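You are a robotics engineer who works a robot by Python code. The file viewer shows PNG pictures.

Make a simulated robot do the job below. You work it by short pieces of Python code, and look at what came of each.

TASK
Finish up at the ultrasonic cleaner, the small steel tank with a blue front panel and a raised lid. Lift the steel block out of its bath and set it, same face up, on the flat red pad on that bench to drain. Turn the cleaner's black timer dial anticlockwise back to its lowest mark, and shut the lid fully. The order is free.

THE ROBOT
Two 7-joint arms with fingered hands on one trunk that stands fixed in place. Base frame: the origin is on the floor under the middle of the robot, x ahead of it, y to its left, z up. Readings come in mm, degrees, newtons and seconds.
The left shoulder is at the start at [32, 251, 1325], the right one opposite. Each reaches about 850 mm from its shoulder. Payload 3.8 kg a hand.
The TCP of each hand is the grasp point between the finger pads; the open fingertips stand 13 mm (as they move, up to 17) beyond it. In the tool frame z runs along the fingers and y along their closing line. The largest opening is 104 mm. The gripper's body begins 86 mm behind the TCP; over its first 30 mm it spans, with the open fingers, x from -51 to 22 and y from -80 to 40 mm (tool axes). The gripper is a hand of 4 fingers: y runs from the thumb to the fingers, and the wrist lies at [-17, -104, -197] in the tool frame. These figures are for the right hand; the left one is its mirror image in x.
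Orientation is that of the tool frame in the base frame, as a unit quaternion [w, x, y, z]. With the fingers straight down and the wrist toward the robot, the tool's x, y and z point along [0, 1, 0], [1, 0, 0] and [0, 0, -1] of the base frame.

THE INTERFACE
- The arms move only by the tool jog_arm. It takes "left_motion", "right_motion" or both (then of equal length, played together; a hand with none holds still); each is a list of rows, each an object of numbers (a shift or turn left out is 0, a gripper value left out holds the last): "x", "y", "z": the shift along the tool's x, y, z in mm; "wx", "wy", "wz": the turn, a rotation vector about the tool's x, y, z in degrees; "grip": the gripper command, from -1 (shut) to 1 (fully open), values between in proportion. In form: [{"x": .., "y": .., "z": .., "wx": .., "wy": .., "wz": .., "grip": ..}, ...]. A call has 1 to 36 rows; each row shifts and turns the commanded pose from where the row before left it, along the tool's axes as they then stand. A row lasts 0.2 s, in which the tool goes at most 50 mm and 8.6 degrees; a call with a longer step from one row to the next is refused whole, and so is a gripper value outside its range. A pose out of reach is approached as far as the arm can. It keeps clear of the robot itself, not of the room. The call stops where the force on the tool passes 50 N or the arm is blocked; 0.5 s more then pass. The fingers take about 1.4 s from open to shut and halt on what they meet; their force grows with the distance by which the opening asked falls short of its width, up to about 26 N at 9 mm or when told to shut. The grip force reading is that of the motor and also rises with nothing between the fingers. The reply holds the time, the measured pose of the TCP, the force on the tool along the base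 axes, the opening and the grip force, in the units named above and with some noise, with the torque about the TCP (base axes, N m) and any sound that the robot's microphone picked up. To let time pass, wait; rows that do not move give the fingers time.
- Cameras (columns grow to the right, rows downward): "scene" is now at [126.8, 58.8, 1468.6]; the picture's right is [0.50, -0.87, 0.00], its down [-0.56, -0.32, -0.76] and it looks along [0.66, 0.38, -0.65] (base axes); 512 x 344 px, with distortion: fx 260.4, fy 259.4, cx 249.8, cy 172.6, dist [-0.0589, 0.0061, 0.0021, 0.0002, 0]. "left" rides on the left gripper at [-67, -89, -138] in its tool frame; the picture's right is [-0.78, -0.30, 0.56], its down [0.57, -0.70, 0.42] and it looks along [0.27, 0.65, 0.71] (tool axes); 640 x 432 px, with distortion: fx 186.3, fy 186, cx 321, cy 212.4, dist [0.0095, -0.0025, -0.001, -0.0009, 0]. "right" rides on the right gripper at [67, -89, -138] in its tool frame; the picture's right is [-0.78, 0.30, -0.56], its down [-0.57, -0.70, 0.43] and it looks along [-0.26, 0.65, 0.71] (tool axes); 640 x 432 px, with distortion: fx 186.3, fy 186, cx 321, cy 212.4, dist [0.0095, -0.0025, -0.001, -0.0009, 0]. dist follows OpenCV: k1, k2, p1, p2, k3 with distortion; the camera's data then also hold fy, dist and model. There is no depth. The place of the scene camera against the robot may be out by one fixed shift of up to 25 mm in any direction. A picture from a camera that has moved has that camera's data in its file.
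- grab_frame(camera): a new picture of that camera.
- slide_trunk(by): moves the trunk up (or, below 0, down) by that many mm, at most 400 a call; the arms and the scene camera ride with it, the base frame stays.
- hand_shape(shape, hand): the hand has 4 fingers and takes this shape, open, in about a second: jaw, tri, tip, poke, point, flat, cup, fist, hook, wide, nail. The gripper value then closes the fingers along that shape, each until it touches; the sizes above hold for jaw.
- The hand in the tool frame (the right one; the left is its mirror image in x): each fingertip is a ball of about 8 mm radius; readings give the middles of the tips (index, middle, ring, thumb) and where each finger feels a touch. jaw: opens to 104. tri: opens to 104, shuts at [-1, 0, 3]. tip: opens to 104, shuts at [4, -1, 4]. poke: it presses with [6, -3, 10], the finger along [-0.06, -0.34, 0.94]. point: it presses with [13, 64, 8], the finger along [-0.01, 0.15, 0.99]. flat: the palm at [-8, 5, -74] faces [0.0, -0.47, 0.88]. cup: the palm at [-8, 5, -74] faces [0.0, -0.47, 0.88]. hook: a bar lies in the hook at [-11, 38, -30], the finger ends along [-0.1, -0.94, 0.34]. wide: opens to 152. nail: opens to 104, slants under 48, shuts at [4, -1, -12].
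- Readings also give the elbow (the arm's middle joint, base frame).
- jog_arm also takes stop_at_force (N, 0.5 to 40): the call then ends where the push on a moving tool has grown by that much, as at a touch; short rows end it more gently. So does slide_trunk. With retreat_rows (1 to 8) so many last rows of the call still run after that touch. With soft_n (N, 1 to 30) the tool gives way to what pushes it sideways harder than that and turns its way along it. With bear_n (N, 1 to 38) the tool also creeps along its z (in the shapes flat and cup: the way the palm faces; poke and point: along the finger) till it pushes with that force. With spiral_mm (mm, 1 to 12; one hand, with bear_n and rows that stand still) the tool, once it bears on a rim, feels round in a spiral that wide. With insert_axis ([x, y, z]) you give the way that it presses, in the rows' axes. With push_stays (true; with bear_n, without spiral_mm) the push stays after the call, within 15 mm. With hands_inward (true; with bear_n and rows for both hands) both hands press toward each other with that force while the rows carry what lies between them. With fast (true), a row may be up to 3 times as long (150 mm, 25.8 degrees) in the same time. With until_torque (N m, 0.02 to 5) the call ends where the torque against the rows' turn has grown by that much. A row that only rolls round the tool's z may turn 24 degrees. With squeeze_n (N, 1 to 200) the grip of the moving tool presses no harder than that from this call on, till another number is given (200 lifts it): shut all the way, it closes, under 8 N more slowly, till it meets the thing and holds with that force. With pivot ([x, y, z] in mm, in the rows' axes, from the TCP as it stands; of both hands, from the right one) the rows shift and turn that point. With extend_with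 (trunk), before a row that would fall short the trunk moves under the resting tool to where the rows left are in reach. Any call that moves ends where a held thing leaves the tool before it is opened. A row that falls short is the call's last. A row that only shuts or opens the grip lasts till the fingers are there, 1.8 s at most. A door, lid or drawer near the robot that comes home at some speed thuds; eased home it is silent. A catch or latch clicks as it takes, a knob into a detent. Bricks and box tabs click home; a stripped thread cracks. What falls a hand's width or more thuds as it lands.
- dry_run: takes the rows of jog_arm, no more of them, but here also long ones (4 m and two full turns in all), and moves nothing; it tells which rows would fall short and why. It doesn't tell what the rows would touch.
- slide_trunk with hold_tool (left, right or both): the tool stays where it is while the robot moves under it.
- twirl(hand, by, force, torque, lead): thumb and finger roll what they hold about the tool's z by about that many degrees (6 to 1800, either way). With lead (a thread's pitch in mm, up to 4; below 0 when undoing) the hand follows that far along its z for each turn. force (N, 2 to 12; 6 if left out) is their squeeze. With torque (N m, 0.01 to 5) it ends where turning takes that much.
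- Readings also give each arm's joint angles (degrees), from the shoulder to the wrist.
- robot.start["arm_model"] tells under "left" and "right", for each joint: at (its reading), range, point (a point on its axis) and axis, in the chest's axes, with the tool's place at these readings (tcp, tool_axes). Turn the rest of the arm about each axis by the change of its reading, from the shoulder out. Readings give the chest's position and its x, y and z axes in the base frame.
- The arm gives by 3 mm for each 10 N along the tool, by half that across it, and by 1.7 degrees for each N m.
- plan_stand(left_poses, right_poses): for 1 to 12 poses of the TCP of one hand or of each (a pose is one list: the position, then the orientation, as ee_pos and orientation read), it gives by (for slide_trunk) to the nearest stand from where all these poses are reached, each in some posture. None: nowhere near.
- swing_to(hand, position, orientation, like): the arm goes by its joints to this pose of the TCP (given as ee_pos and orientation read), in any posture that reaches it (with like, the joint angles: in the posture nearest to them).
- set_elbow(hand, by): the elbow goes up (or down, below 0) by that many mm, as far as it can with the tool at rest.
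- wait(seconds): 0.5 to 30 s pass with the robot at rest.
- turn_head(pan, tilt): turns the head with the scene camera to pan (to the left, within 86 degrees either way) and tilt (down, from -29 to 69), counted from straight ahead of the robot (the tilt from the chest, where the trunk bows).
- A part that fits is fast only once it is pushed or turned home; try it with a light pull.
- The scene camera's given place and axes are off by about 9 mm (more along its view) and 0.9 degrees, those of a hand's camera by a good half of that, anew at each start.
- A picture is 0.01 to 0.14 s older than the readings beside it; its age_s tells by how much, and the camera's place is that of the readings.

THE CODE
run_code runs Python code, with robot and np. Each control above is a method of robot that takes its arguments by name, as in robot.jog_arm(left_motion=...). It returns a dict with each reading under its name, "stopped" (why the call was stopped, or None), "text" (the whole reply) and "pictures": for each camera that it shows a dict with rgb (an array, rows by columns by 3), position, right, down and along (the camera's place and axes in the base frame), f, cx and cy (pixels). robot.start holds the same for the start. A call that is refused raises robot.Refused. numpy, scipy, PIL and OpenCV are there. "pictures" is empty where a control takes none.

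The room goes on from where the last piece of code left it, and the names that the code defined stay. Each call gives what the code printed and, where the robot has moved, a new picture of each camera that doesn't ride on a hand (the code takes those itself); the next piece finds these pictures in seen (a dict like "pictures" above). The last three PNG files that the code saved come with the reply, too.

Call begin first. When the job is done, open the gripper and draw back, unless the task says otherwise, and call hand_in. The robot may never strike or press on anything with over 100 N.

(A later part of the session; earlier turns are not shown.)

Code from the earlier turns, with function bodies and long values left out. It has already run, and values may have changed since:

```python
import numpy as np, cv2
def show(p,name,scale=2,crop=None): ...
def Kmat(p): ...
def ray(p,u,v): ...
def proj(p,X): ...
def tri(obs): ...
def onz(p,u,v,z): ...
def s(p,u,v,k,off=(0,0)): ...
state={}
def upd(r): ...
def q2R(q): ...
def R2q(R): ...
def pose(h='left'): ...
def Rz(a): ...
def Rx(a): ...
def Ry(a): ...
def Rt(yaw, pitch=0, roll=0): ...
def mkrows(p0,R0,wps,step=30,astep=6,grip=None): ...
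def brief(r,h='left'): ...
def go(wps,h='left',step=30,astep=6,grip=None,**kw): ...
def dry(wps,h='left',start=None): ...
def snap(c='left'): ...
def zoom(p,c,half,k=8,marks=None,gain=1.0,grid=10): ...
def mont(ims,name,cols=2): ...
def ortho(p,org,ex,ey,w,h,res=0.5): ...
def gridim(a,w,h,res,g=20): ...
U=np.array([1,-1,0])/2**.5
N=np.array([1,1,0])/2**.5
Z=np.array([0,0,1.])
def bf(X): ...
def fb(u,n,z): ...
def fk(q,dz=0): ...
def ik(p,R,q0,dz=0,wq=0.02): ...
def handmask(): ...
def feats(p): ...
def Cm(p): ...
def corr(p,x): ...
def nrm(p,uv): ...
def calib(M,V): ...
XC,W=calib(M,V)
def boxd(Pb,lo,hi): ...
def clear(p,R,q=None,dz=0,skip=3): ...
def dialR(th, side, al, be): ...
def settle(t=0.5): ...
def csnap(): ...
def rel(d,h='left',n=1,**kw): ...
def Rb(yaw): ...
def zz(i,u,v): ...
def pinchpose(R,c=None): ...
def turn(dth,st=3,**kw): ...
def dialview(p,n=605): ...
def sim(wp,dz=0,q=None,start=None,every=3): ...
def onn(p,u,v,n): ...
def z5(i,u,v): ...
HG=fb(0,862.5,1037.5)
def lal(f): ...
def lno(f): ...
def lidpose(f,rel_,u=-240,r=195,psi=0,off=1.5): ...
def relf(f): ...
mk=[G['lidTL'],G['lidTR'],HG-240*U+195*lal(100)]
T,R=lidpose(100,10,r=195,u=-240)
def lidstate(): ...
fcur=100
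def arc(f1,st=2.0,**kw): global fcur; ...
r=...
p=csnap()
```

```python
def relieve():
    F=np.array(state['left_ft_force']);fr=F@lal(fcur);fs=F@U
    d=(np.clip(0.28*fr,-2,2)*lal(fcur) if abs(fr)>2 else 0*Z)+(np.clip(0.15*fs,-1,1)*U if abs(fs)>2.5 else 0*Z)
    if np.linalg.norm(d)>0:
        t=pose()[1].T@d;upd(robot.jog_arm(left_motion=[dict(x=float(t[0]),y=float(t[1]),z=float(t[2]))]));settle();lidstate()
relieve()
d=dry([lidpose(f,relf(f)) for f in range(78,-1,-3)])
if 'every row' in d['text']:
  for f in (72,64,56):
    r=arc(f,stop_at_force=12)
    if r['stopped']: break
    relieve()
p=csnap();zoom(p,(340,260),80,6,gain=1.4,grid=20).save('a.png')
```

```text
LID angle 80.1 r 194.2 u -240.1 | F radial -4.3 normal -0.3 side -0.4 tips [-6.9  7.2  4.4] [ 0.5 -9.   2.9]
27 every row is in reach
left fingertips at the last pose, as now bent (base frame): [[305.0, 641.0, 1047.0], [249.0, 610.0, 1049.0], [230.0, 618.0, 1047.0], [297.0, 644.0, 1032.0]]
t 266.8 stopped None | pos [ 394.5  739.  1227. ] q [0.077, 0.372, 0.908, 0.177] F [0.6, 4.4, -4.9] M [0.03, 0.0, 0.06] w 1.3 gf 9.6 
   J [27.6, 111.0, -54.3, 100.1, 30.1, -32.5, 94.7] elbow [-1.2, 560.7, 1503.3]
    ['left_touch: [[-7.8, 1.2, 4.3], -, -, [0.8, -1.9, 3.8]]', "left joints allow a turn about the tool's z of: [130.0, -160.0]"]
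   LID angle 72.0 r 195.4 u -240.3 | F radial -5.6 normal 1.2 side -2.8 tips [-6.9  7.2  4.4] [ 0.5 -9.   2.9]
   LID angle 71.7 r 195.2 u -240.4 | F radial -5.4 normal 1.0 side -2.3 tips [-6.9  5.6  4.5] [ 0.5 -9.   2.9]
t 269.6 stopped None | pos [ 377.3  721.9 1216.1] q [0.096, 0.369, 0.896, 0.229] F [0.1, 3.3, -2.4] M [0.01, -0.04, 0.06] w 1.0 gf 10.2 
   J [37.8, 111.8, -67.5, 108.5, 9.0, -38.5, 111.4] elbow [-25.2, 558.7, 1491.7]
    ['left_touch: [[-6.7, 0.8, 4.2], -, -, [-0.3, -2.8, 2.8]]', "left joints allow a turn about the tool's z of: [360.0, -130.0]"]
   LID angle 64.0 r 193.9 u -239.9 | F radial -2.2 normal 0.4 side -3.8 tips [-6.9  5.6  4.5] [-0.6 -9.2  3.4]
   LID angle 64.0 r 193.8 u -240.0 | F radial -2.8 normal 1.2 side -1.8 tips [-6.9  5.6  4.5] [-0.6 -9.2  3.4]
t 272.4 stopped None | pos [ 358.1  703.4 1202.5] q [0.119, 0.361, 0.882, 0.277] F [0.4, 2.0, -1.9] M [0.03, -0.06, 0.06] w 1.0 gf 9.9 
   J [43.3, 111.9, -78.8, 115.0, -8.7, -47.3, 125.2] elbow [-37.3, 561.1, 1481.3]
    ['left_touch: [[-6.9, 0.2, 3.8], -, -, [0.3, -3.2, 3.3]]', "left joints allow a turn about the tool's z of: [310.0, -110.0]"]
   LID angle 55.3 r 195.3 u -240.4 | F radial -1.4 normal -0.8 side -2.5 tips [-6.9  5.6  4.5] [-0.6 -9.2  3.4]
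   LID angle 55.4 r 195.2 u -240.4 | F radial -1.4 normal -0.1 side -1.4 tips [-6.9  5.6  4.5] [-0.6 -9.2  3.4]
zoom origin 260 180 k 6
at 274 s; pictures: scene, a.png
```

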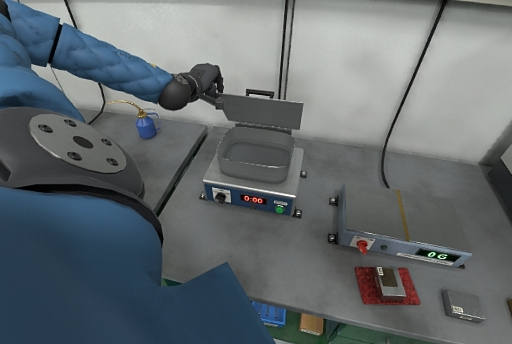

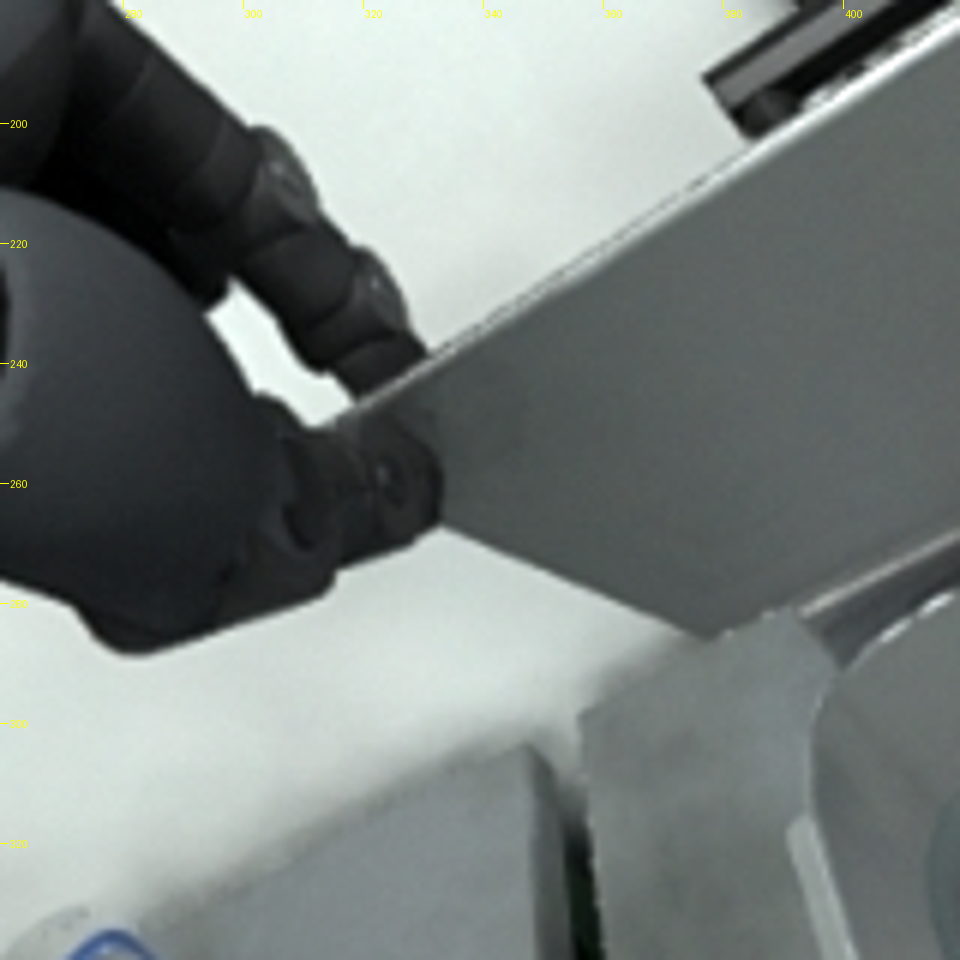

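```python
d=dry([lidpose(f,relf(f)) for f in range(54,-1,-2)])
if 'every row' in d['text']:
  for f in (46,37,28,20):
    r=arc(f,stop_at_force=12)
    if r['stopped'] or 'out of reach' in r['text']: break
    relieve()
p=csnap();zoom(p,(340,260),80,6,gain=1.4,grid=20).save('a.png')
pts=fk(state['left_joint angles'])[2];print(bf(pts[3]),bf(pts[5]))
```

```text
28 every row is in reach
left fingertips at the last pose, as now bent (base frame): [[306.0, 643.0, 1045.0], [250.0, 612.0, 1048.0], [231.0, 621.0, 1046.0], [299.0, 645.0, 1030.0]]
t 275.7 stopped None | pos [ 339.6  684.6 1179.4] q [0.141, 0.353, 0.861, 0.337] F [0.3, 2.5, -1.6] M [0.02, -0.05, 0.07] w 1.3 gf 10.2 
   J [44.2, 109.4, -89.4, 119.0, -25.2, -61.4, 136.5] elbow [-30.8, 564.2, 1465.7]
    ['left_touch: [[-6.6, 1.7, 4.1], -, -, [-0.2, -3.4, 2.1]]', "left joints allow a turn about the tool's z of: [170.0, -80.0]"]
   LID angle 45.2 r 194.3 u -240.2 | F radial -2.4 normal 0.6 side -0.6 tips [-6.9  5.6  4.5] [-0.6 -9.2  3.4]
   LID angle 45.3 r 194.4 u -240.0 | F radial -2.0 normal -0.7 side -1.5 tips [-6.9  5.6  4.5] [-0.6 -9.2  3.4]
t 278.5 stopped None | pos [ 325.4  671.3 1156.2] q [0.167, 0.341, 0.837, 0.393] F [3.1, 2.6, -1.7] M [0.0, -0.06, 0.06] w 0.0 gf 9.5 
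   J [42.3, 104.0, -97.3, 118.5, -36.5, -75.8, 144.5] elbow [-12.0, 572.3, 1446.7]
    ['left_touch: [[-7.1, 1.3, 4.0], -, -, [0.1, -3.1, 3.2]]', "left joints allow a turn about the tool's z of: [180.0, -60.0]"]
   LID angle 36.4 r 193.5 u -240.8 | F radial -4.3 normal 0.7 side -0.2 tips [-6.9  5.6  4.5] [-0.6 -9.2  3.4]
   LID angle 36.5 r 194.1 u -239.6 | F radial -1.0 normal -0.6 side -1.1 tips [-6.9  5.6  4.5] [ 0.4 -8.6  2.8]
t 281.8 stopped None | pos [ 314.4  658.4 1129.3] q [0.186, 0.334, 0.812, 0.442] F [0.8, 1.8, -0.7] M [0.01, -0.08, 0.02] w 0.9 gf 9.6 
   J [39.3, 96.4, -102.7, 114.0, -43.1, -89.1, 149.3] elbow [10.7, 572.8, 1413.4]
    ['left_touch: [[-6.8, 1.3, 5.2], -, -, [-0.7, -3.3, 1.5]]', "left joints allow a turn about the tool's z of: [200.0, -40.0]"]
   LID angle 27.2 r 193.7 u -240.0 | F radial -1.1 normal 0.1 side -1.1 tips [-6.9  5.6  4.5] [ 0.1 -8.4  2.9]
t 283.8 stopped None | pos [ 305.8  651.1 1104.2] q [0.204, 0.321, 0.785, 0.489] F [2.4, 2.9, -1.1] M [-0.02, -0.07, 0.06] w 0.9 gf 10.2 
   J [35.9, 87.9, -106.0, 107.2, -46.0, -101.0, 153.0] elbow [42.3, 574.2, 1371.5]
    ['left_touch: [[-6.6, 1.1, 5.2], -, -, [0.4, -3.2, 2.8]]', "left joints allow a turn about the tool's z of: [190.0, -30.0]"]
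   LID angle 19.2 r 194.0 u -240.8 | F radial -5.1 normal 0.4 side -1.1 tips [-6.9  5.6  4.5] [ 0.1 -8.4  2.9]
   LID angle 19.1 r 193.4 u -240.7 | F radial -0.5 normal -0.7 side -0.8 tips [-6.9  5.6  4.5] [ 0.1 -8.4  2.9]
zoom origin 260 180 k 6
[-375.9  433.2 1373.4] [-260.4  452.6 1098.3]
at 285 s; pictures: scene, a.png
```

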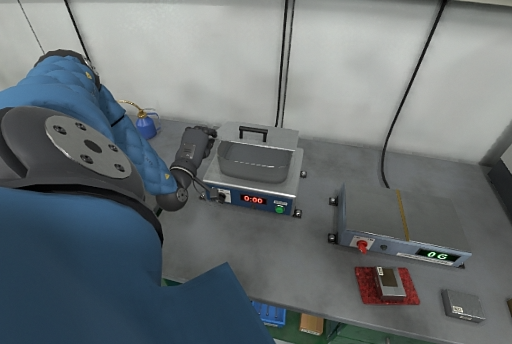

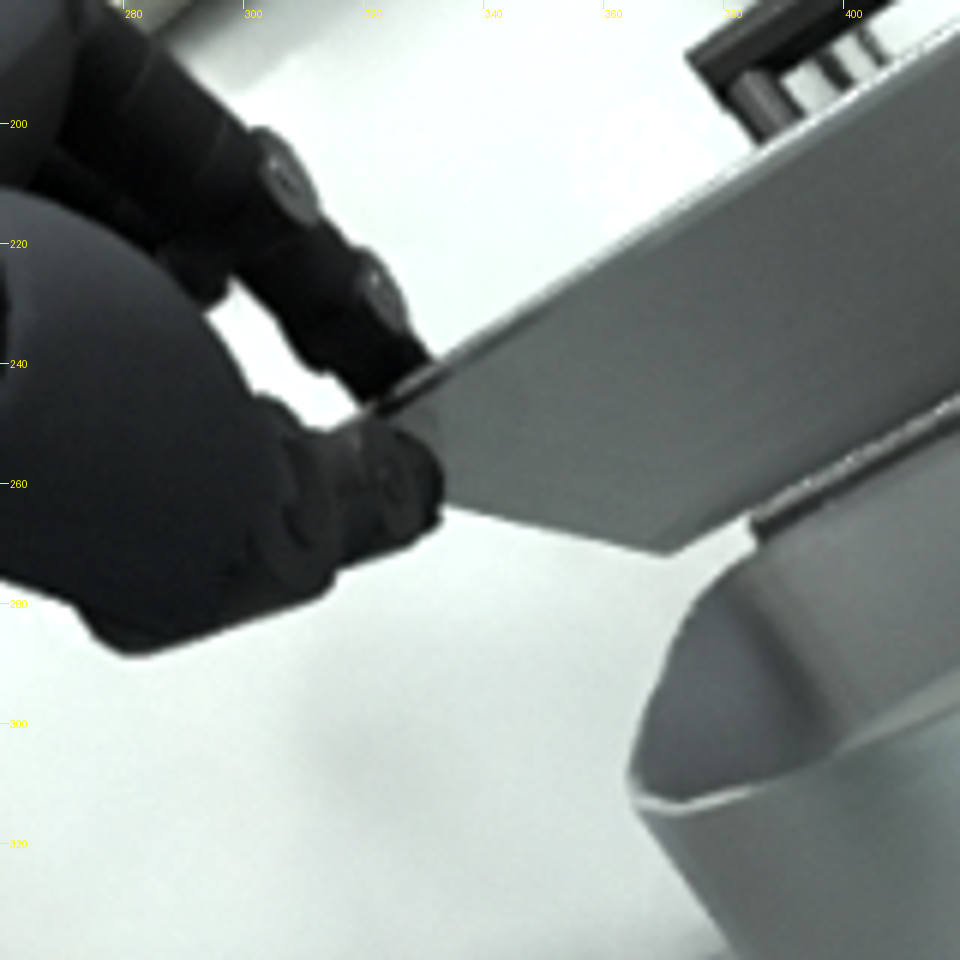

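```python
d=dry([lidpose(f,relf(f)) for f in range(18,-3,-2)])
for f in (12,5):
    r=arc(f,stop_at_force=8)
    if r['stopped'] or 'out of reach' in r['text']: break
    relieve()
p=csnap();zoom(p,(360,250),80,6,gain=1.3,grid=20).save('a.png')
pts=fk(state['left_joint angles'])[2];print(bf(pts[3]),bf(pts[5]))
print(np.array([bf(pose()[0]+pose()[1]@np.array(t)) for t in state['left_fingertips']]))
```

```text
11 every row is in reach
left fingertips at the last pose, as now bent (base frame): [[307.0, 641.0, 1040.0], [251.0, 610.0, 1041.0], [232.0, 619.0, 1039.0], [300.0, 644.0, 1025.0]]
t 287.0 stopped None | pos [ 301.6  646.9 1077.6] q [0.223, 0.31, 0.755, 0.533] F [1.7, 2.8, -0.5] M [-0.01, -0.06, -0.01] w 1.0 gf 10.5 
   J [32.1, 79.3, -107.2, 97.5, -46.8, -109.7, 157.1] elbow [62.4, 561.6, 1330.9]
    ['left_touch: [[-7.9, 1.0, 5.3], -, -, [-0.2, -2.8, 1.8]]', "left joints allow a turn about the tool's z of: [130.0, -20.0]"]
   LID angle 11.2 r 192.4 u -240.8 | F radial -2.7 normal 0.3 side -1.7 tips [-6.9  5.6  4.5] [ 0.1 -8.4  2.9]
   LID angle 11.5 r 192.8 u -240.0 | F radial -1.1 normal -1.3 side -2.3 tips [-6.9  5.6  4.5] [ 0.1 -8.4  2.9]
t 290.0 stopped None | pos [ 299.3  644.1 1055.6] q [0.24, 0.297, 0.73, 0.567] F [-1.4, 1.9, -0.4] M [0.0, -0.1, 0.01] w 0.3 gf 9.8 
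   J [25.7, 71.5, -103.0, 86.7, -47.0, -114.5, 160.4] elbow [76.2, 547.7, 1293.5]
    ['left_touch: [[-6.8, 0.6, 5.6], -, -, [1.7, -2.5, 1.7]]', "left joints allow a turn about the tool's z of: [140.0, -20.0]"]
   LID angle 4.5 r 192.6 u -240.8 | F radial -0.6 normal 0.1 side -1.8 tips [-6.9  5.6  4.5] [ 1.1 -9.   3.5]
zoom origin 280 170 k 6
[-337.1  438.4 1292. ] [-259.9  449.  1003.3]
[[-236.9  672.7 1059.7]
 [-254.7  611.2 1066.4]
 [-273.2  603.7 1065.2]
 [-244.7  668.2 1045.7]]
at 291 s; pictures: scene, a.png
```

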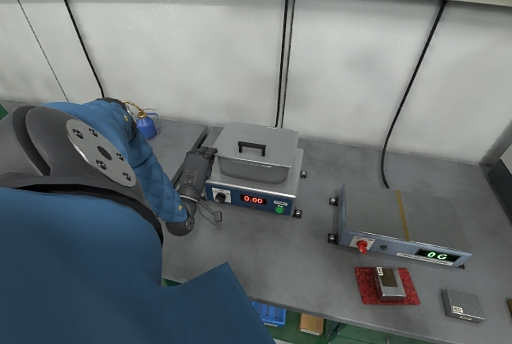

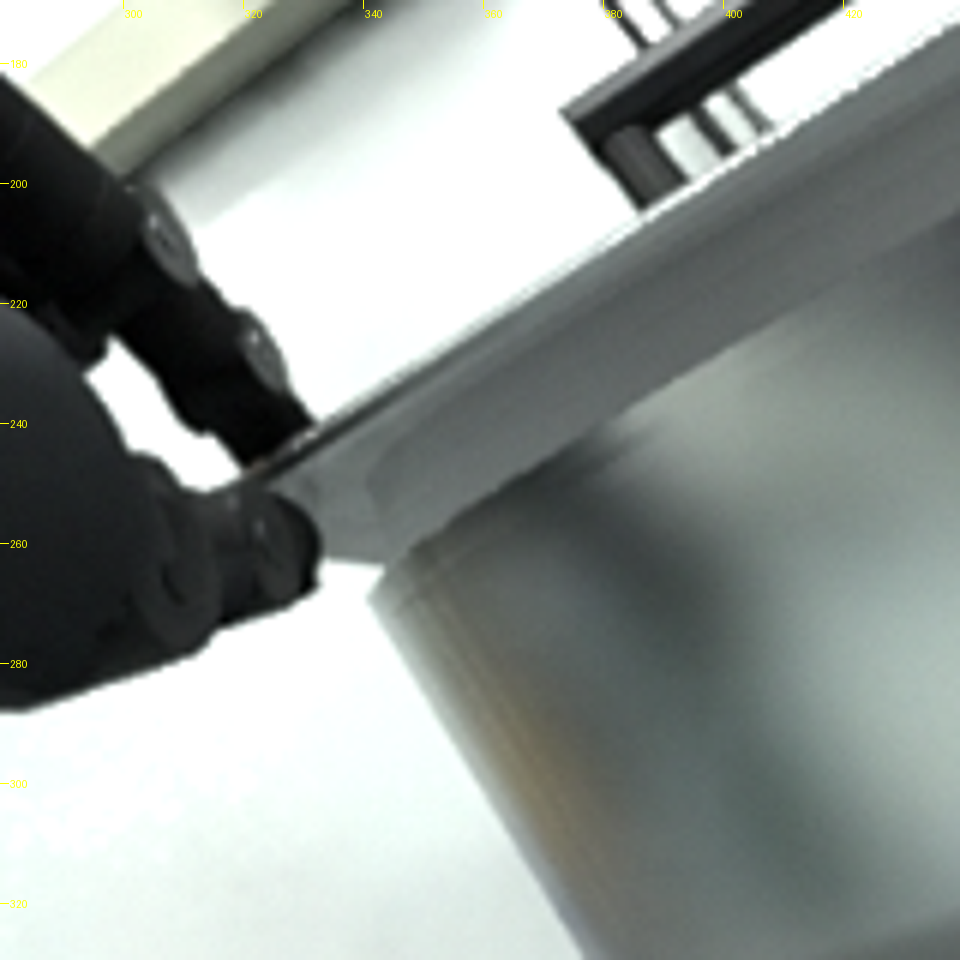

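```python
r=rel(fb(0,-0.6,-22),n=22,stop_at_force=4)
r=settle();brief(r);lidstate()
print(np.array([bf(pose()[0]+pose()[1]@np.array(t)) for t in state['left_fingertips']]))
p=csnap();zoom(p,(360,250),80,6,gain=1.3,grid=20).save('a.png');show(p,'b.png')
```

```text
t 292.1 stopped stopped in row 6 (left hand): the force on the tool changed by as much as was asked; the commanded pose now lies on the row's line, as far along as the tool got | pos [ 299.8  642.7 1050.2] q [0.239, 0.297, 0.731, 0.566] F [0.0, 4.0, -1.9] M [0.0, -0.08, 0.03] w 0.3 gf 9.9 
   J [18.9, 71.0, -94.6, 85.8, -49.6, -112.7, 159.2] elbow [64.2, 546.3, 1286.0]
    ['left_touch: [[-7.1, 0.9, 5.6], -, -, [0.4, -3.8, 2.2]]', "left joints allow a turn about the tool's z of: [140.0, -20.0]", "stopped in row 6 (left hand): the force on the tool changed by as much as was asked; the commanded pose now lies on the row's line, as far along as the tool got"]
t 292.7 stopped None | pos [ 299.7  642.8 1050.2] q [0.238, 0.296, 0.731, 0.566] F [0.5, 3.5, -1.9] M [0.0, -0.09, 0.05] w 0.3 gf 9.7 
   J [18.9, 71.0, -94.6, 85.8, -49.6, -112.7, 159.1] elbow [64.2, 546.3, 1286.0]
    ['left_touch: [[-7.2, 1.6, 5.5], -, -, [-0.5, -3.8, 1.3]]']
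   LID angle 3.0 r 193.1 u -239.1 | F radial -2.9 normal -1.7 side -2.1 tips [-6.9  5.6  4.5] [-0.1 -9.2  3.1]
[[-235.8  672.2 1054.6]
 [-253.4  610.6 1061.6]
 [-271.9  603.1 1060.4]
 [-242.4  667.2 1040.5]]
zoom origin 280 170 k 6
at 293 s; pictures: scene, a.png, b.png
```

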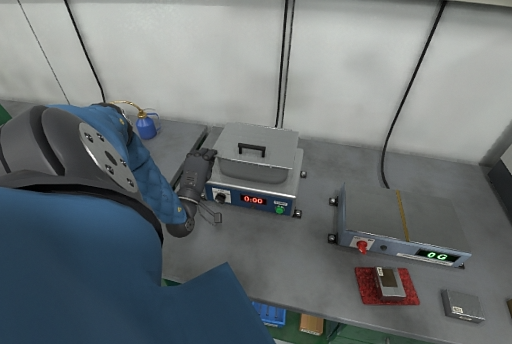

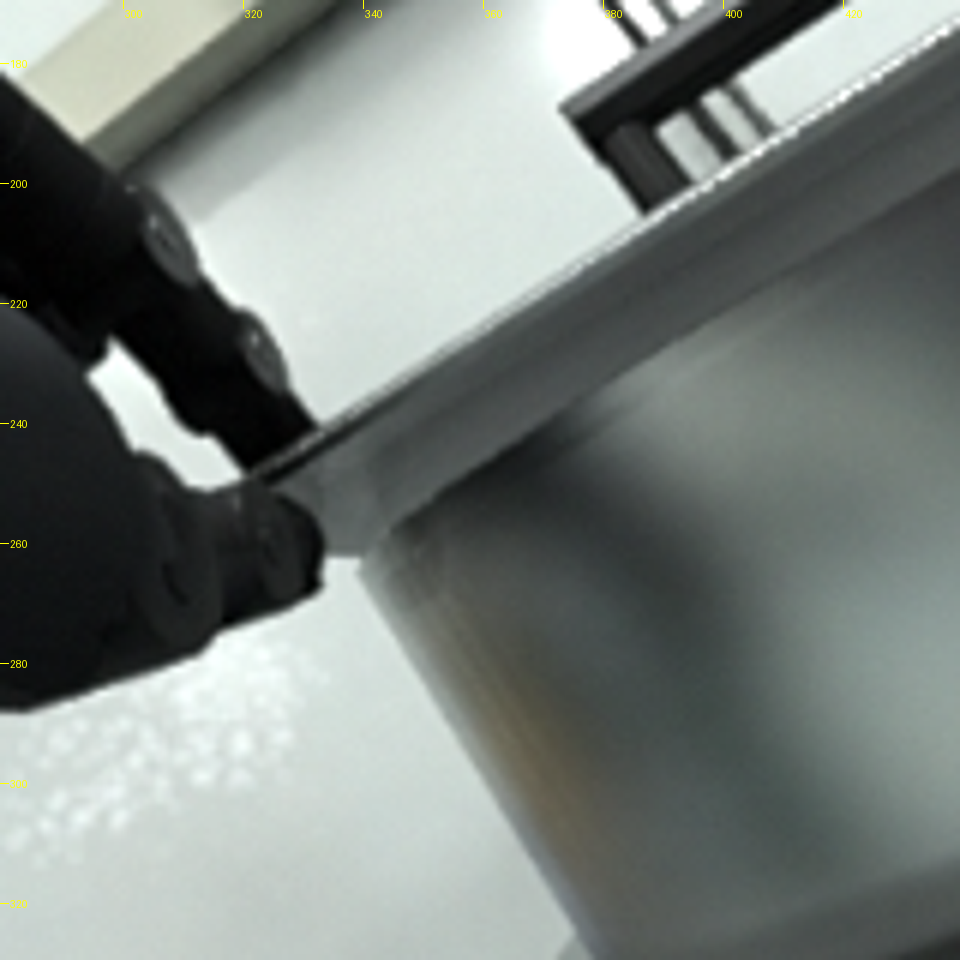

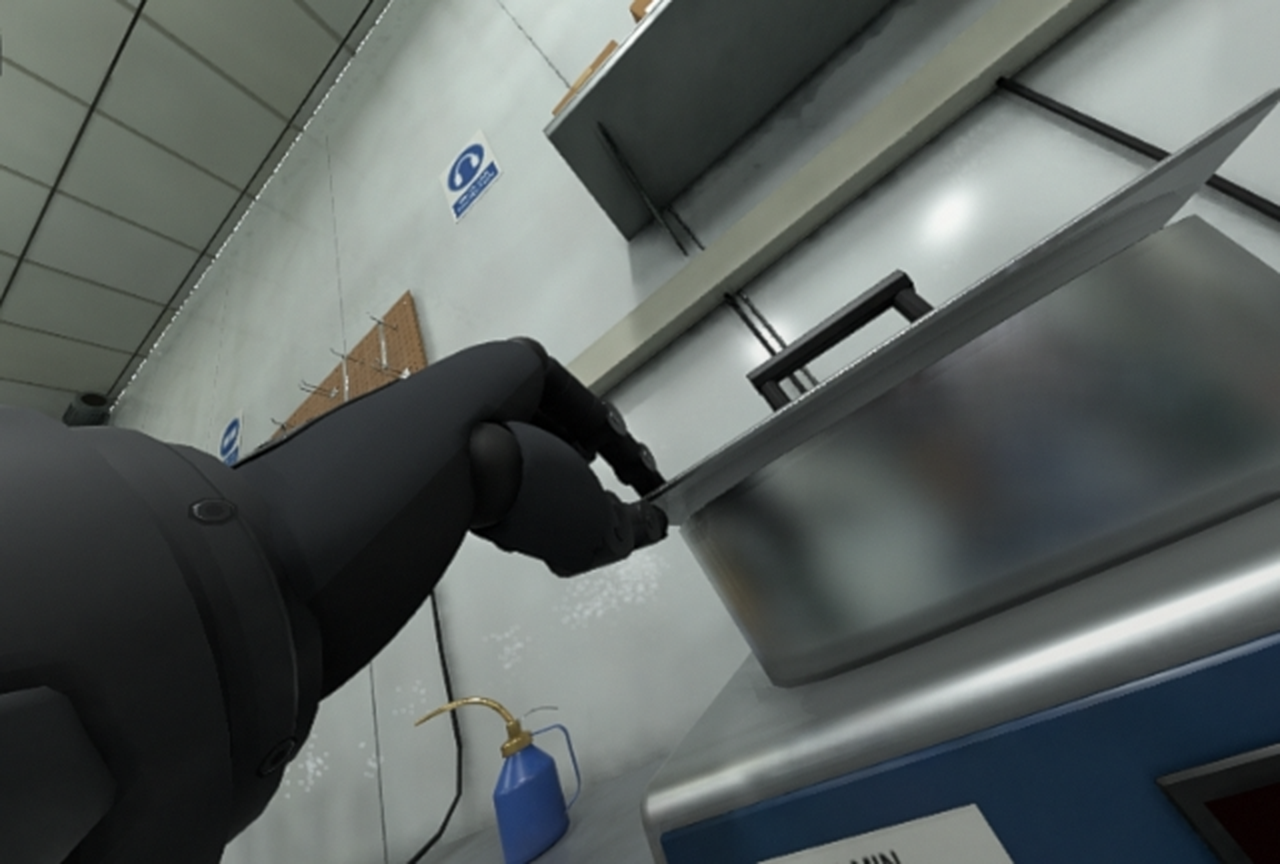

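```python
fcur=2
for k in range(9):
    t=pose()[1].T@fb(0,0,-2)
    r=upd(robot.jog_arm(left_motion=[dict(x=float(t[0]/2),y=float(t[1]/2),z=float(t[2]/2))]*2+[{},{}]))
    ex=[l for l in r['text'].split('\n') if 'heard' in l or 'reach' in l or 'touch' in l]
    r=settle();print(bf(pose()[0]),bf(state['left_ft_force']),state['left_joint angles'][5],ex)
    if state['left_ft_force'][2]>3 or np.linalg.norm(state['left_ft_force'])>9: break
lidstate()
p=csnap();zoom(p,(360,250),80,6,gain=1.3,grid=20).save('a.png')
```

```text
[-243.8  666.9 1048.4] [-1.3  2.4  0.4] -111.8 ['left_touch: [[-5.9, 1.5, 5.0], -, -, [0.2, -3.0, 2.0]]']
[-243.5  667.2 1046.7] [-0.5  4.3  0.2] -111.3 ['left_touch: [[-7.3, 1.5, 5.0], -, -, [0.3, -3.0, 2.0]]']
[-243.6  667.9 1045.5] [-0.4  1.6 -0.2] -110.3 ['left_touch: [[-6.6, 0.8, 5.4], -, -, [-0.3, -4.0, 1.1]]']
[-243.3  667.3 1043.2] [ 2.2 -2.2  1.3] -108.5 ['left_touch: [[-7.6, 2.5, 6.2], -, -, [-0.2, -3.4, 0.6]]']
[-243.5  667.  1042.7] [ 2.9 -0.5  3.8] -107.9 ['left_touch: [[-7.2, 1.4, 6.6], -, -, [-0.1, -2.8, 1.1]]']
   LID angle 1.0 r 192.3 u -239.3 | F radial 0.6 normal 3.8 side 2.9 tips [-7.9  6.7  4.9] [-0.4 -8.9  2.2]
zoom origin 280 170 k 6
at 300 s; pictures: scene, a.png
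```

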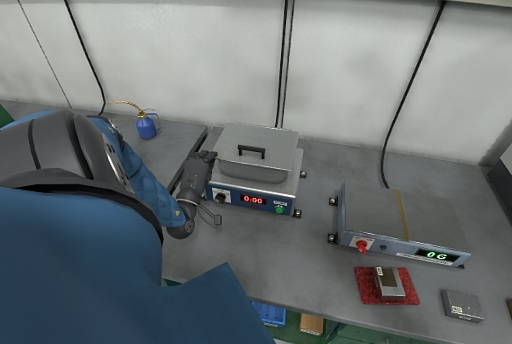

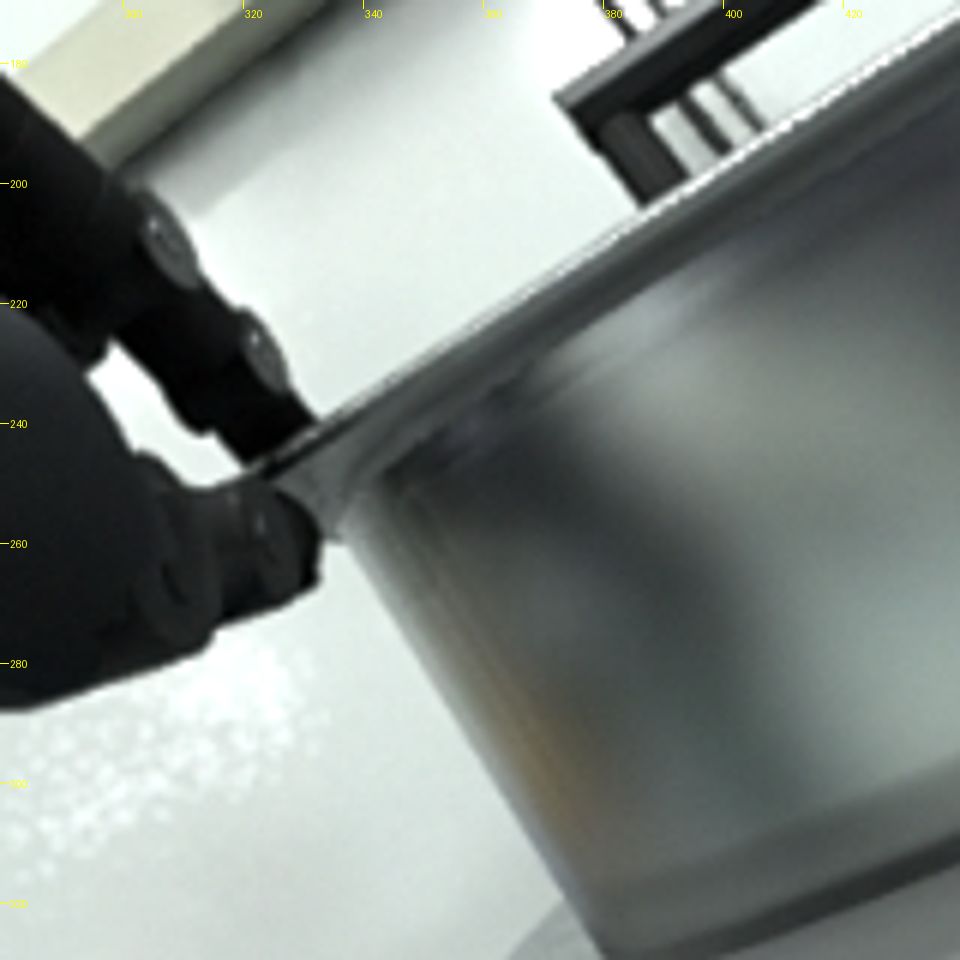

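```python
rel(fb(0,0,-1.5),n=2);r=settle();print(bf(pose()[0]),bf(state['left_ft_force']));brief(r)
r=upd(robot.jog_arm(left_motion=[dict(grip=-0.6),{}],squeeze_n=200));brief(r)
print(np.array([bf(pose()[0]+pose()[1]@np.array(t)) for t in state['left_fingertips']]))
rel(fb(-8,-35,0),n=7,stop_at_force=4)
settle();p=csnap();W[30]=p;show(p,'a.png')
```

```text
t 301.1 stopped None | pos [ 299.1  644.1 1040.3] q [0.238, 0.297, 0.729, 0.569] F [-1.1, -2.6, 5.9] M [-0.02, -0.14, -0.04] w 1.3 gf 9.9 
   J [1.1, 68.1, -70.7, 82.1, -58.1, -106.8, 156.1] elbow [34.5, 537.0, 1269.2]
    ['left_touch: [[-6.9, 3.1, 5.5], -, -, [-0.3, -2.2, 1.0]]', "left joints allow a turn about the tool's z of: [320.0, -270.0]"]
[-244.   666.9 1040.2] [ 0.4 -1.6  6.9]
t 301.6 stopped None | pos [ 299.1  644.1 1040.2] q [0.239, 0.298, 0.728, 0.569] F [-0.9, -1.4, 6.9] M [0.01, -0.14, -0.03] w 1.3 gf 10.0 
   J [1.1, 68.0, -70.6, 82.1, -58.1, -106.8, 156.2] elbow [34.5, 537.0, 1269.2]
    ['left_touch: [[-7.2, 4.6, 4.6], -, -, [-0.3, -1.8, 0.3]]']
t 304.0 stopped None | pos [ 299.2  644.  1041.9] q [0.239, 0.296, 0.728, 0.57] F [-0.2, -0.1, 0.4] M [0.01, 0.01, -0.02] w 20.3 gf 0.0 
   J [1.1, 68.2, -70.6, 82.4, -58.2, -107.0, 156.1] elbow [37.6, 541.2, 1267.3]
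    ["left joints allow a turn about the tool's z of: [310.0, -270.0]"]
[[-235.7  675.3 1056.9]
 [-254.4  621.7 1049.7]
 [-274.   612.7 1047.7]
 [-243.4  665.6 1023.5]]
t 305.9 stopped None | pos [ 269.   625.4 1038.7] q [0.236, 0.299, 0.731, 0.566] F [-0.4, 0.7, -0.4] M [-0.01, -0.01, -0.01] w 20.3 gf 0.1 
   J [-12.2, 66.9, -58.2, 86.8, -63.9, -108.4, 153.0] elbow [5.3, 536.8, 1264.1]
    ["left joints allow a turn about the tool's z of: [210.0, -260.0]"]
at 306 s; pictures: scene, a.png
```

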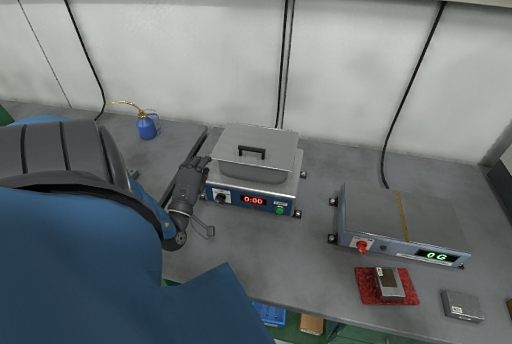

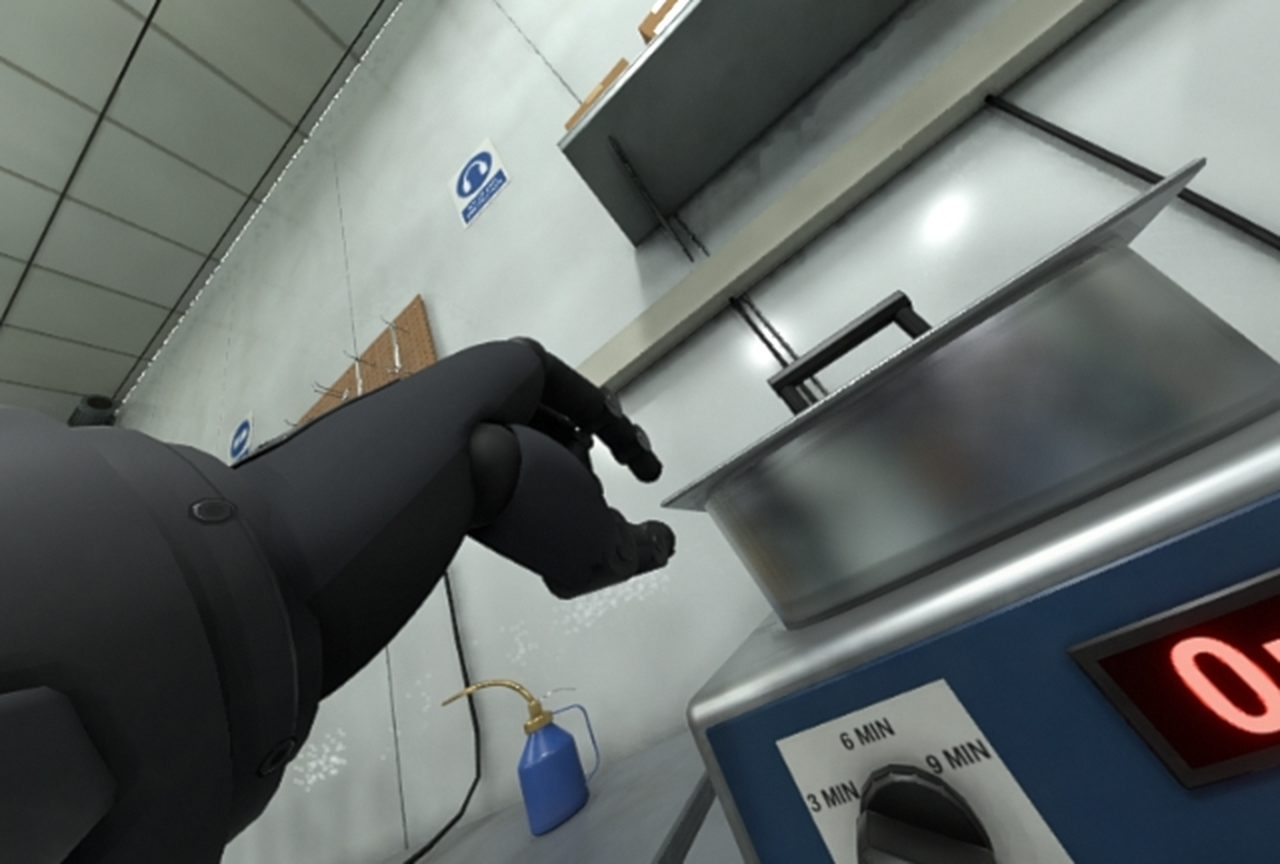

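```python
p0,R0=pose()
wp=[(p0+fb(0,-30,10),R0),(p0+fb(0,-35,55),R0)]
dry(wp);go(wp,step=12,stop_at_force=4)
settle(2);p=csnap();W[31]=p;print(bf(p['position']));show(p,'a.png')
a=ortho(p,fb(0,660,0),U,Z,(-280,20),(990,1090),0.2)
gridim(np.clip(a*1.3,0,255).astype(np.uint8),(-280,20),(990,1090),.2,20).save('b.png')
dialview(p).save('c.png')
```

```text
2 every row is in reach
left fingertips at the last pose, as now bent (base frame): [[255.0, 600.0, 1110.0], [204.0, 575.0, 1102.0], [185.0, 582.0, 1100.0], [243.0, 598.0, 1075.0]]
t 309.8 stopped None | pos [ 243.9  599.5 1094.3] q [0.236, 0.299, 0.731, 0.566] F [-0.1, 0.1, -0.3] M [0.0, -0.04, -0.03] w 20.3 gf 0.0 
   J [-29.8, 74.0, -43.9, 104.3, -66.9, -114.0, 145.9] elbow [-11.9, 553.6, 1310.4]
    ["left joints allow a turn about the tool's z of: [230.0, -230.0]"]
[-180.7  437.8 1044.4]
at 312 s; pictures: scene, a.png, b.png, c.png
```

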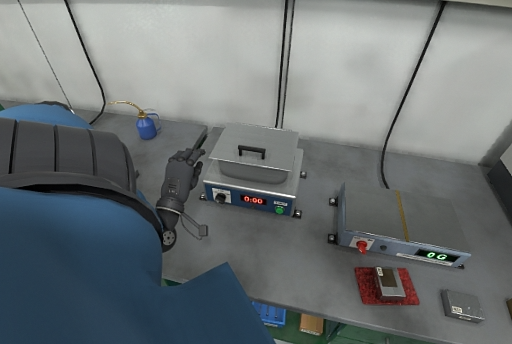

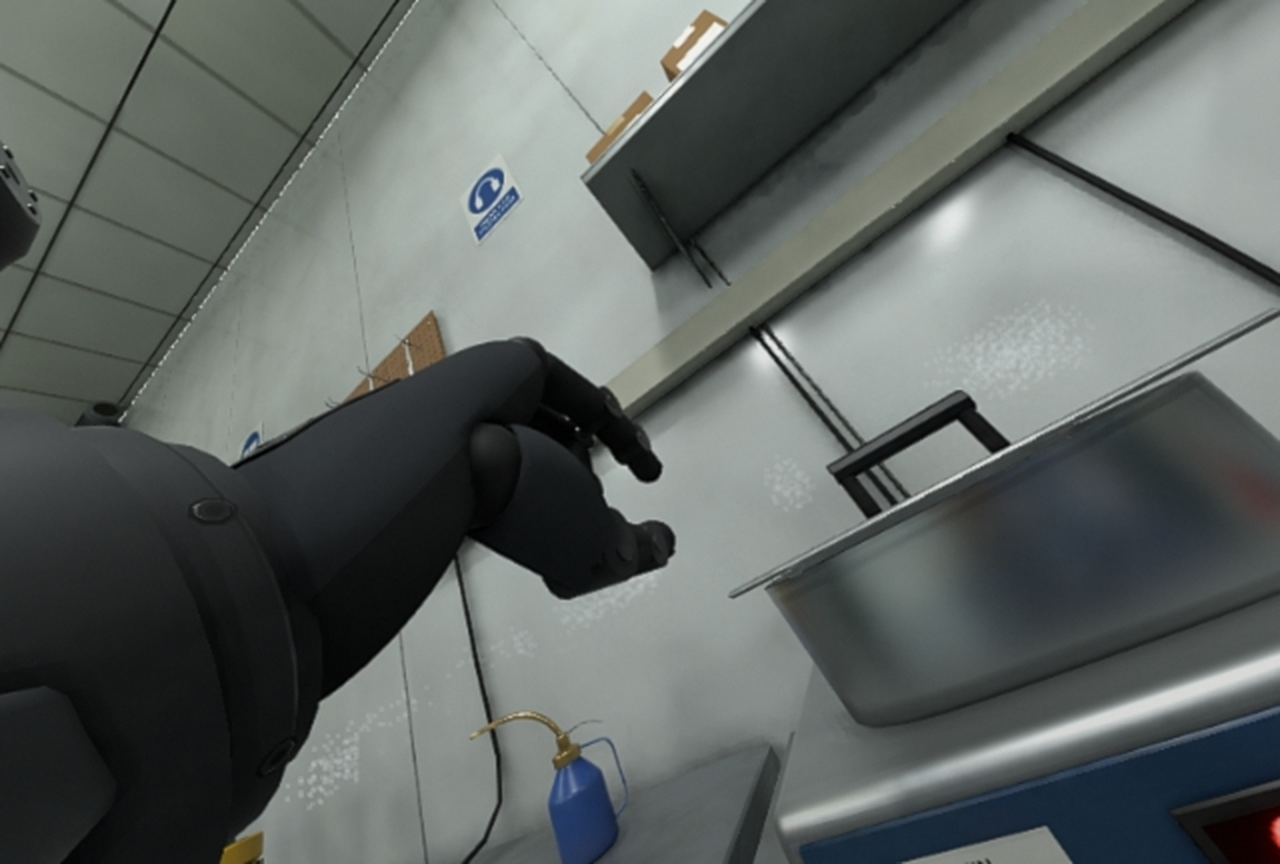

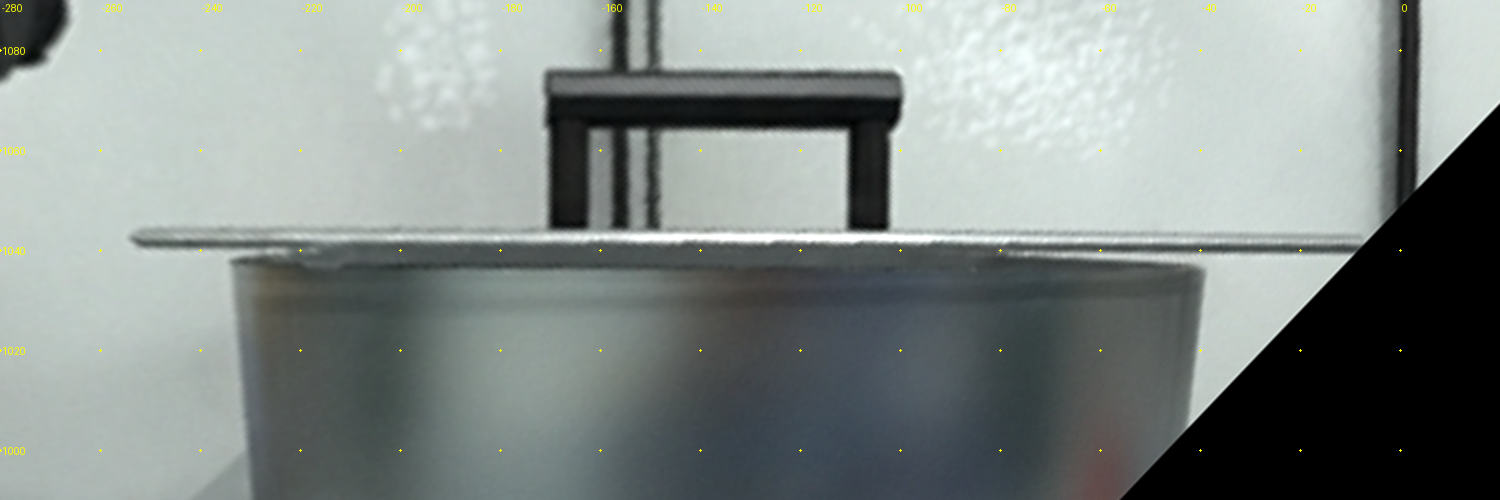

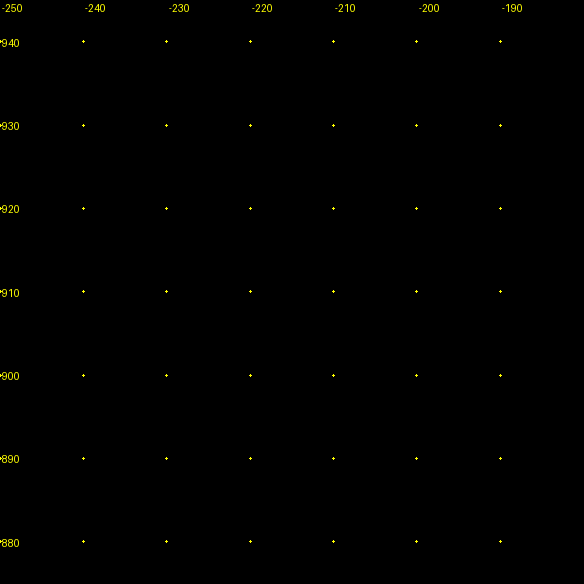

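```python
p0,R0=pose()
Tn=fb(-246,664,1044)
go([(fb(-250,625,1046),R0)],step=12,stop_at_force=4);settle()
r=go([(Tn,R0)],step=4,stop_at_force=3);settle()
print(np.array([bf(pose()[0]+pose()[1]@np.array(t)) for t in state['left_fingertips']]))
PA=csnap();PP=[PA]
if not r['stopped']:
  for k in range(9):
    t=pose()[1].T@fb(0,0,-1.5)
    r=upd(robot.jog_arm(left_motion=[dict(x=float(t[0]),y=float(t[1]),z=float(t[2])),{},{}]))
    ex=[l for l in r['text'].split('\n') if 'heard' in l or 'reach' in l or 'touch' in l]
    r=settle();print(bf(pose()[0]),bf(state['left_ft_force']),ex)
    if state['left_ft_force'][2]>6 or np.linalg.norm(state['left_ft_force'])>9: break
  PP.append(csnap())
def edge(p): 
    a=ortho(p,fb(0,657,0),U,Z,(-260,-60),(1015,1085),0.15)
    return gridim(np.clip(a*1.3,0,255).astype(np.uint8),(-260,-60),(1015,1085),.15,10)
mont([edge(x) for x in PP],'a.png',1)
```

```text
t 315.0 stopped None | pos [ 267.6  618.4 1046.5] q [0.237, 0.299, 0.73, 0.567] F [0.1, 0.7, 0.0] M [-0.03, 0.0, -0.01] w 20.3 gf 0.0 
   J [-27.2, 62.5, -36.2, 89.8, -73.2, -101.6, 148.2] elbow [-33.4, 525.5, 1256.8]
    ["left joints allow a turn about the tool's z of: [210.0, -260.0]"]
t 318.1 stopped None | pos [ 294.9  643.8 1043.5] q [0.237, 0.299, 0.73, 0.567] F [0.3, 0.2, 1.5] M [0.02, 0.02, 0.0] w 20.3 gf 0.2 
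   J [-22.7, 61.8, -35.3, 84.0, -72.5, -95.8, 150.3] elbow [-19.9, 526.7, 1250.4]
    ["left joints allow a turn about the tool's z of: [210.0, -270.0]"]
[[-238.7  672.2 1058.4]
 [-257.4  618.4 1051.7]
 [-277.   609.4 1049.9]
 [-246.5  662.1 1025.1]]
[-247.4  662.6 1041.6] [-0.1 -0.2  0.5] []
[-247.2  664.1 1040.8] [1.1 0.5 0.4] []
[-247.3  661.1 1038.1] [ 0.5 -0.2 -0.3] []
[-247.8  661.9 1037.8] [ 0.4 -0.4 -0.7] []
[-248.2  663.  1035. ] [ 0.  -1.   0.8] []
[-248.5  662.1 1033.4] [-0.7  0.1  1. ] ['left_touch: [[-7.5, 11.0, 6.0], -, -, -]']
[-248.5  662.3 1033.3] [ 0.1 -1.1  0.7] ['left_touch: [[-7.7, 11.2, 6.5], -, -, -]']
[-248.8  663.  1030.9] [-0.4 -0.3  3.5] ['left_touch: [[-9.0, 11.8, 6.3], -, -, -]']
[-249.   663.1 1030.9] [ 0.4 -0.5  4.2] ['left_touch: [[-7.4, 11.2, 6.3], -, -, -]']
at 330 s; pictures: scene, a.png
```

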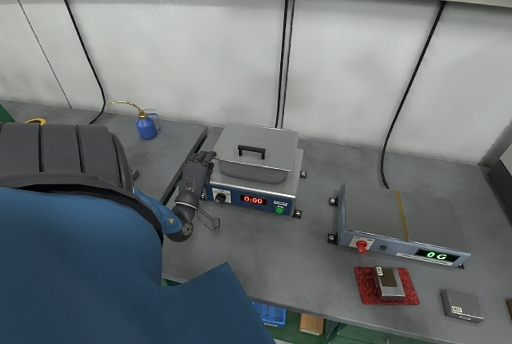

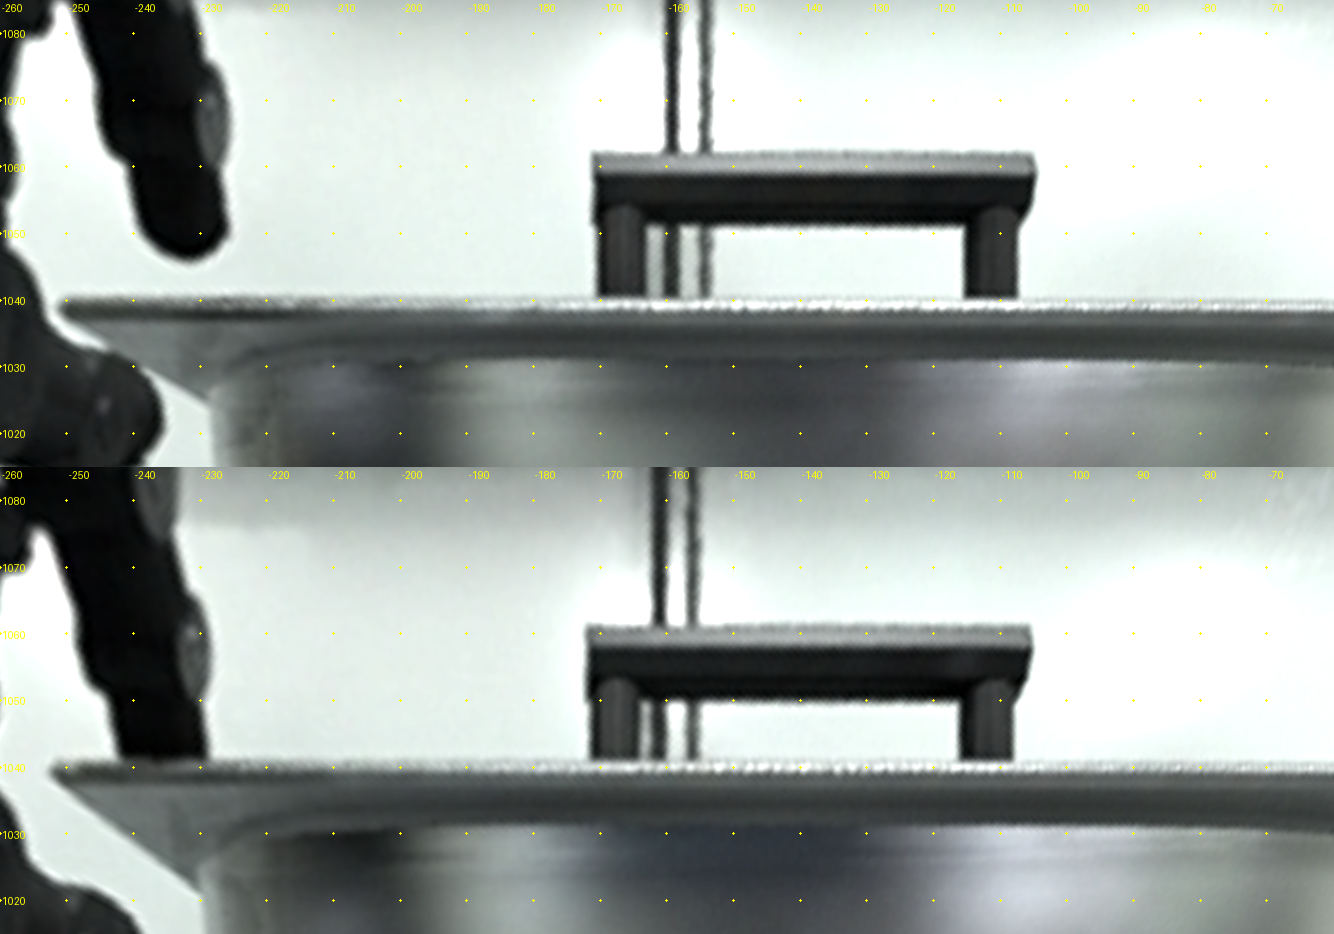

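```python
rel(fb(0,0,8),n=4)
rel(fb(-6,-45,0),n=8,stop_at_force=4)
settle();p0,R0=pose()
wp=[(fb(-255,585,1070),Rt(45,55)),(fb(-250,570,1090),Rt(45,30))]
d=dry(wp)
```

```text
t 331.3 stopped None | pos [ 293.3  645.6 1036.7] q [0.235, 0.298, 0.731, 0.567] F [0.9, 0.2, 1.1] M [-0.02, -0.01, 0.03] w 20.4 gf 0.1 
   J [-22.1, 60.6, -35.5, 81.9, -73.2, -95.2, 151.2] elbow [-21.0, 523.2, 1243.2]
    ['left_touch: [[-8.3, 8.9, 5.0], -, -, -]', "left joints allow a turn about the tool's z of: [210.0, -270.0]"]
t 333.6 stopped None | pos [ 256.9  616.5 1037.4] q [0.236, 0.299, 0.73, 0.567] F [-0.6, -0.6, 0.7] M [-0.01, 0.01, 0.0] w 19.4 gf 0.0 
   J [-28.1, 61.0, -35.8, 88.3, -74.4, -101.7, 149.2] elbow [-36.2, 523.9, 1255.6]
    ["left joints allow a turn about the tool's z of: [210.0, -260.0]"]
3 every row is in reach
left fingertips at the last pose, as now bent (base frame): [[244.0, 586.0, 1095.0], [200.0, 570.0, 1128.0], [182.0, 578.0, 1133.0], [216.0, 570.0, 1078.0]]
at 334 s; pictures: scene
```

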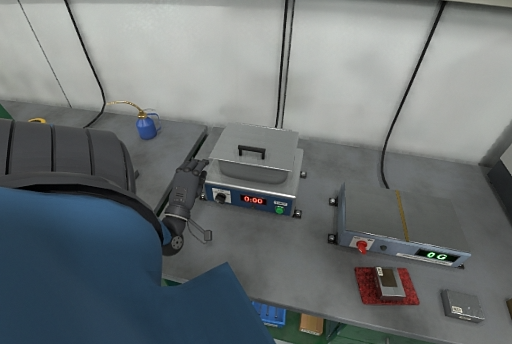

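```python
go(wp,step=15,astep=5)
settle();p=csnap();W[32]=p;show(p,'a.png');dialview(p).save('b.png')
wp2=[(fb(-230,600,1230),Rt(45,15))]
d=dry(wp2)
if 'every row' in d['text']:
    go(wp2,step=25)
    upd(robot.hand_shape(shape='jaw',hand='left'))
    r=upd(robot.jog_arm(left_motion=[dict(grip=1)]));brief(r)
robot.turn_head(pan=38,tilt=45)
settle(3)
q=snap('scene');show(q,'c.png',3)
```

```text
t 336.6 stopped None | pos [ 226.8  579.9 1093.5] q [0.099, 0.371, 0.892, 0.237] F [-0.5, 0.1, -0.7] M [-0.04, -0.03, -0.01] w 19.4 gf 0.0 
   J [-32.9, 113.1, -53.0, 134.4, -28.3, -88.5, 166.1] elbow [95.7, 553.5, 1492.8]
    ["left joints allow a turn about the tool's z of: [180.0, -40.0]"]
2 every row is in reach
left fingertips at the last pose, as now bent (base frame): [[279.0, 594.0, 1227.0], [242.0, 585.0, 1270.0], [225.0, 594.0, 1277.0], [248.0, 575.0, 1219.0]]
t 338.7 stopped None | pos [ 260.8  585.6 1225.8] q [0.05, 0.381, 0.916, 0.117] F [-1.1, 0.4, -0.6] M [0.03, 0.0, 0.01] w 19.4 gf 0.0 
   J [1.5, 146.6, -61.6, 140.2, -9.3, -37.8, 162.1] elbow [36.0, 449.7, 1668.5]
    ["left joints allow a turn about the tool's z of: [360.0, -120.0]"]
t 340.6 stopped None | pos [ 259.9  587.8 1226.3] q [0.05, 0.381, 0.916, 0.118] F [-0.2, -0.7, -0.6] M [-0.02, 0.02, 0.02] w 95.3 gf 0.1 
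   J [1.6, 146.5, -61.8, 140.2, -9.5, -37.9, 162.1] elbow [33.1, 451.0, 1668.4]
    ["left joints allow a turn about the tool's z of: [360.0, -120.0]"]
at 346 s; pictures: scene, a.png, b.png, c.png
```

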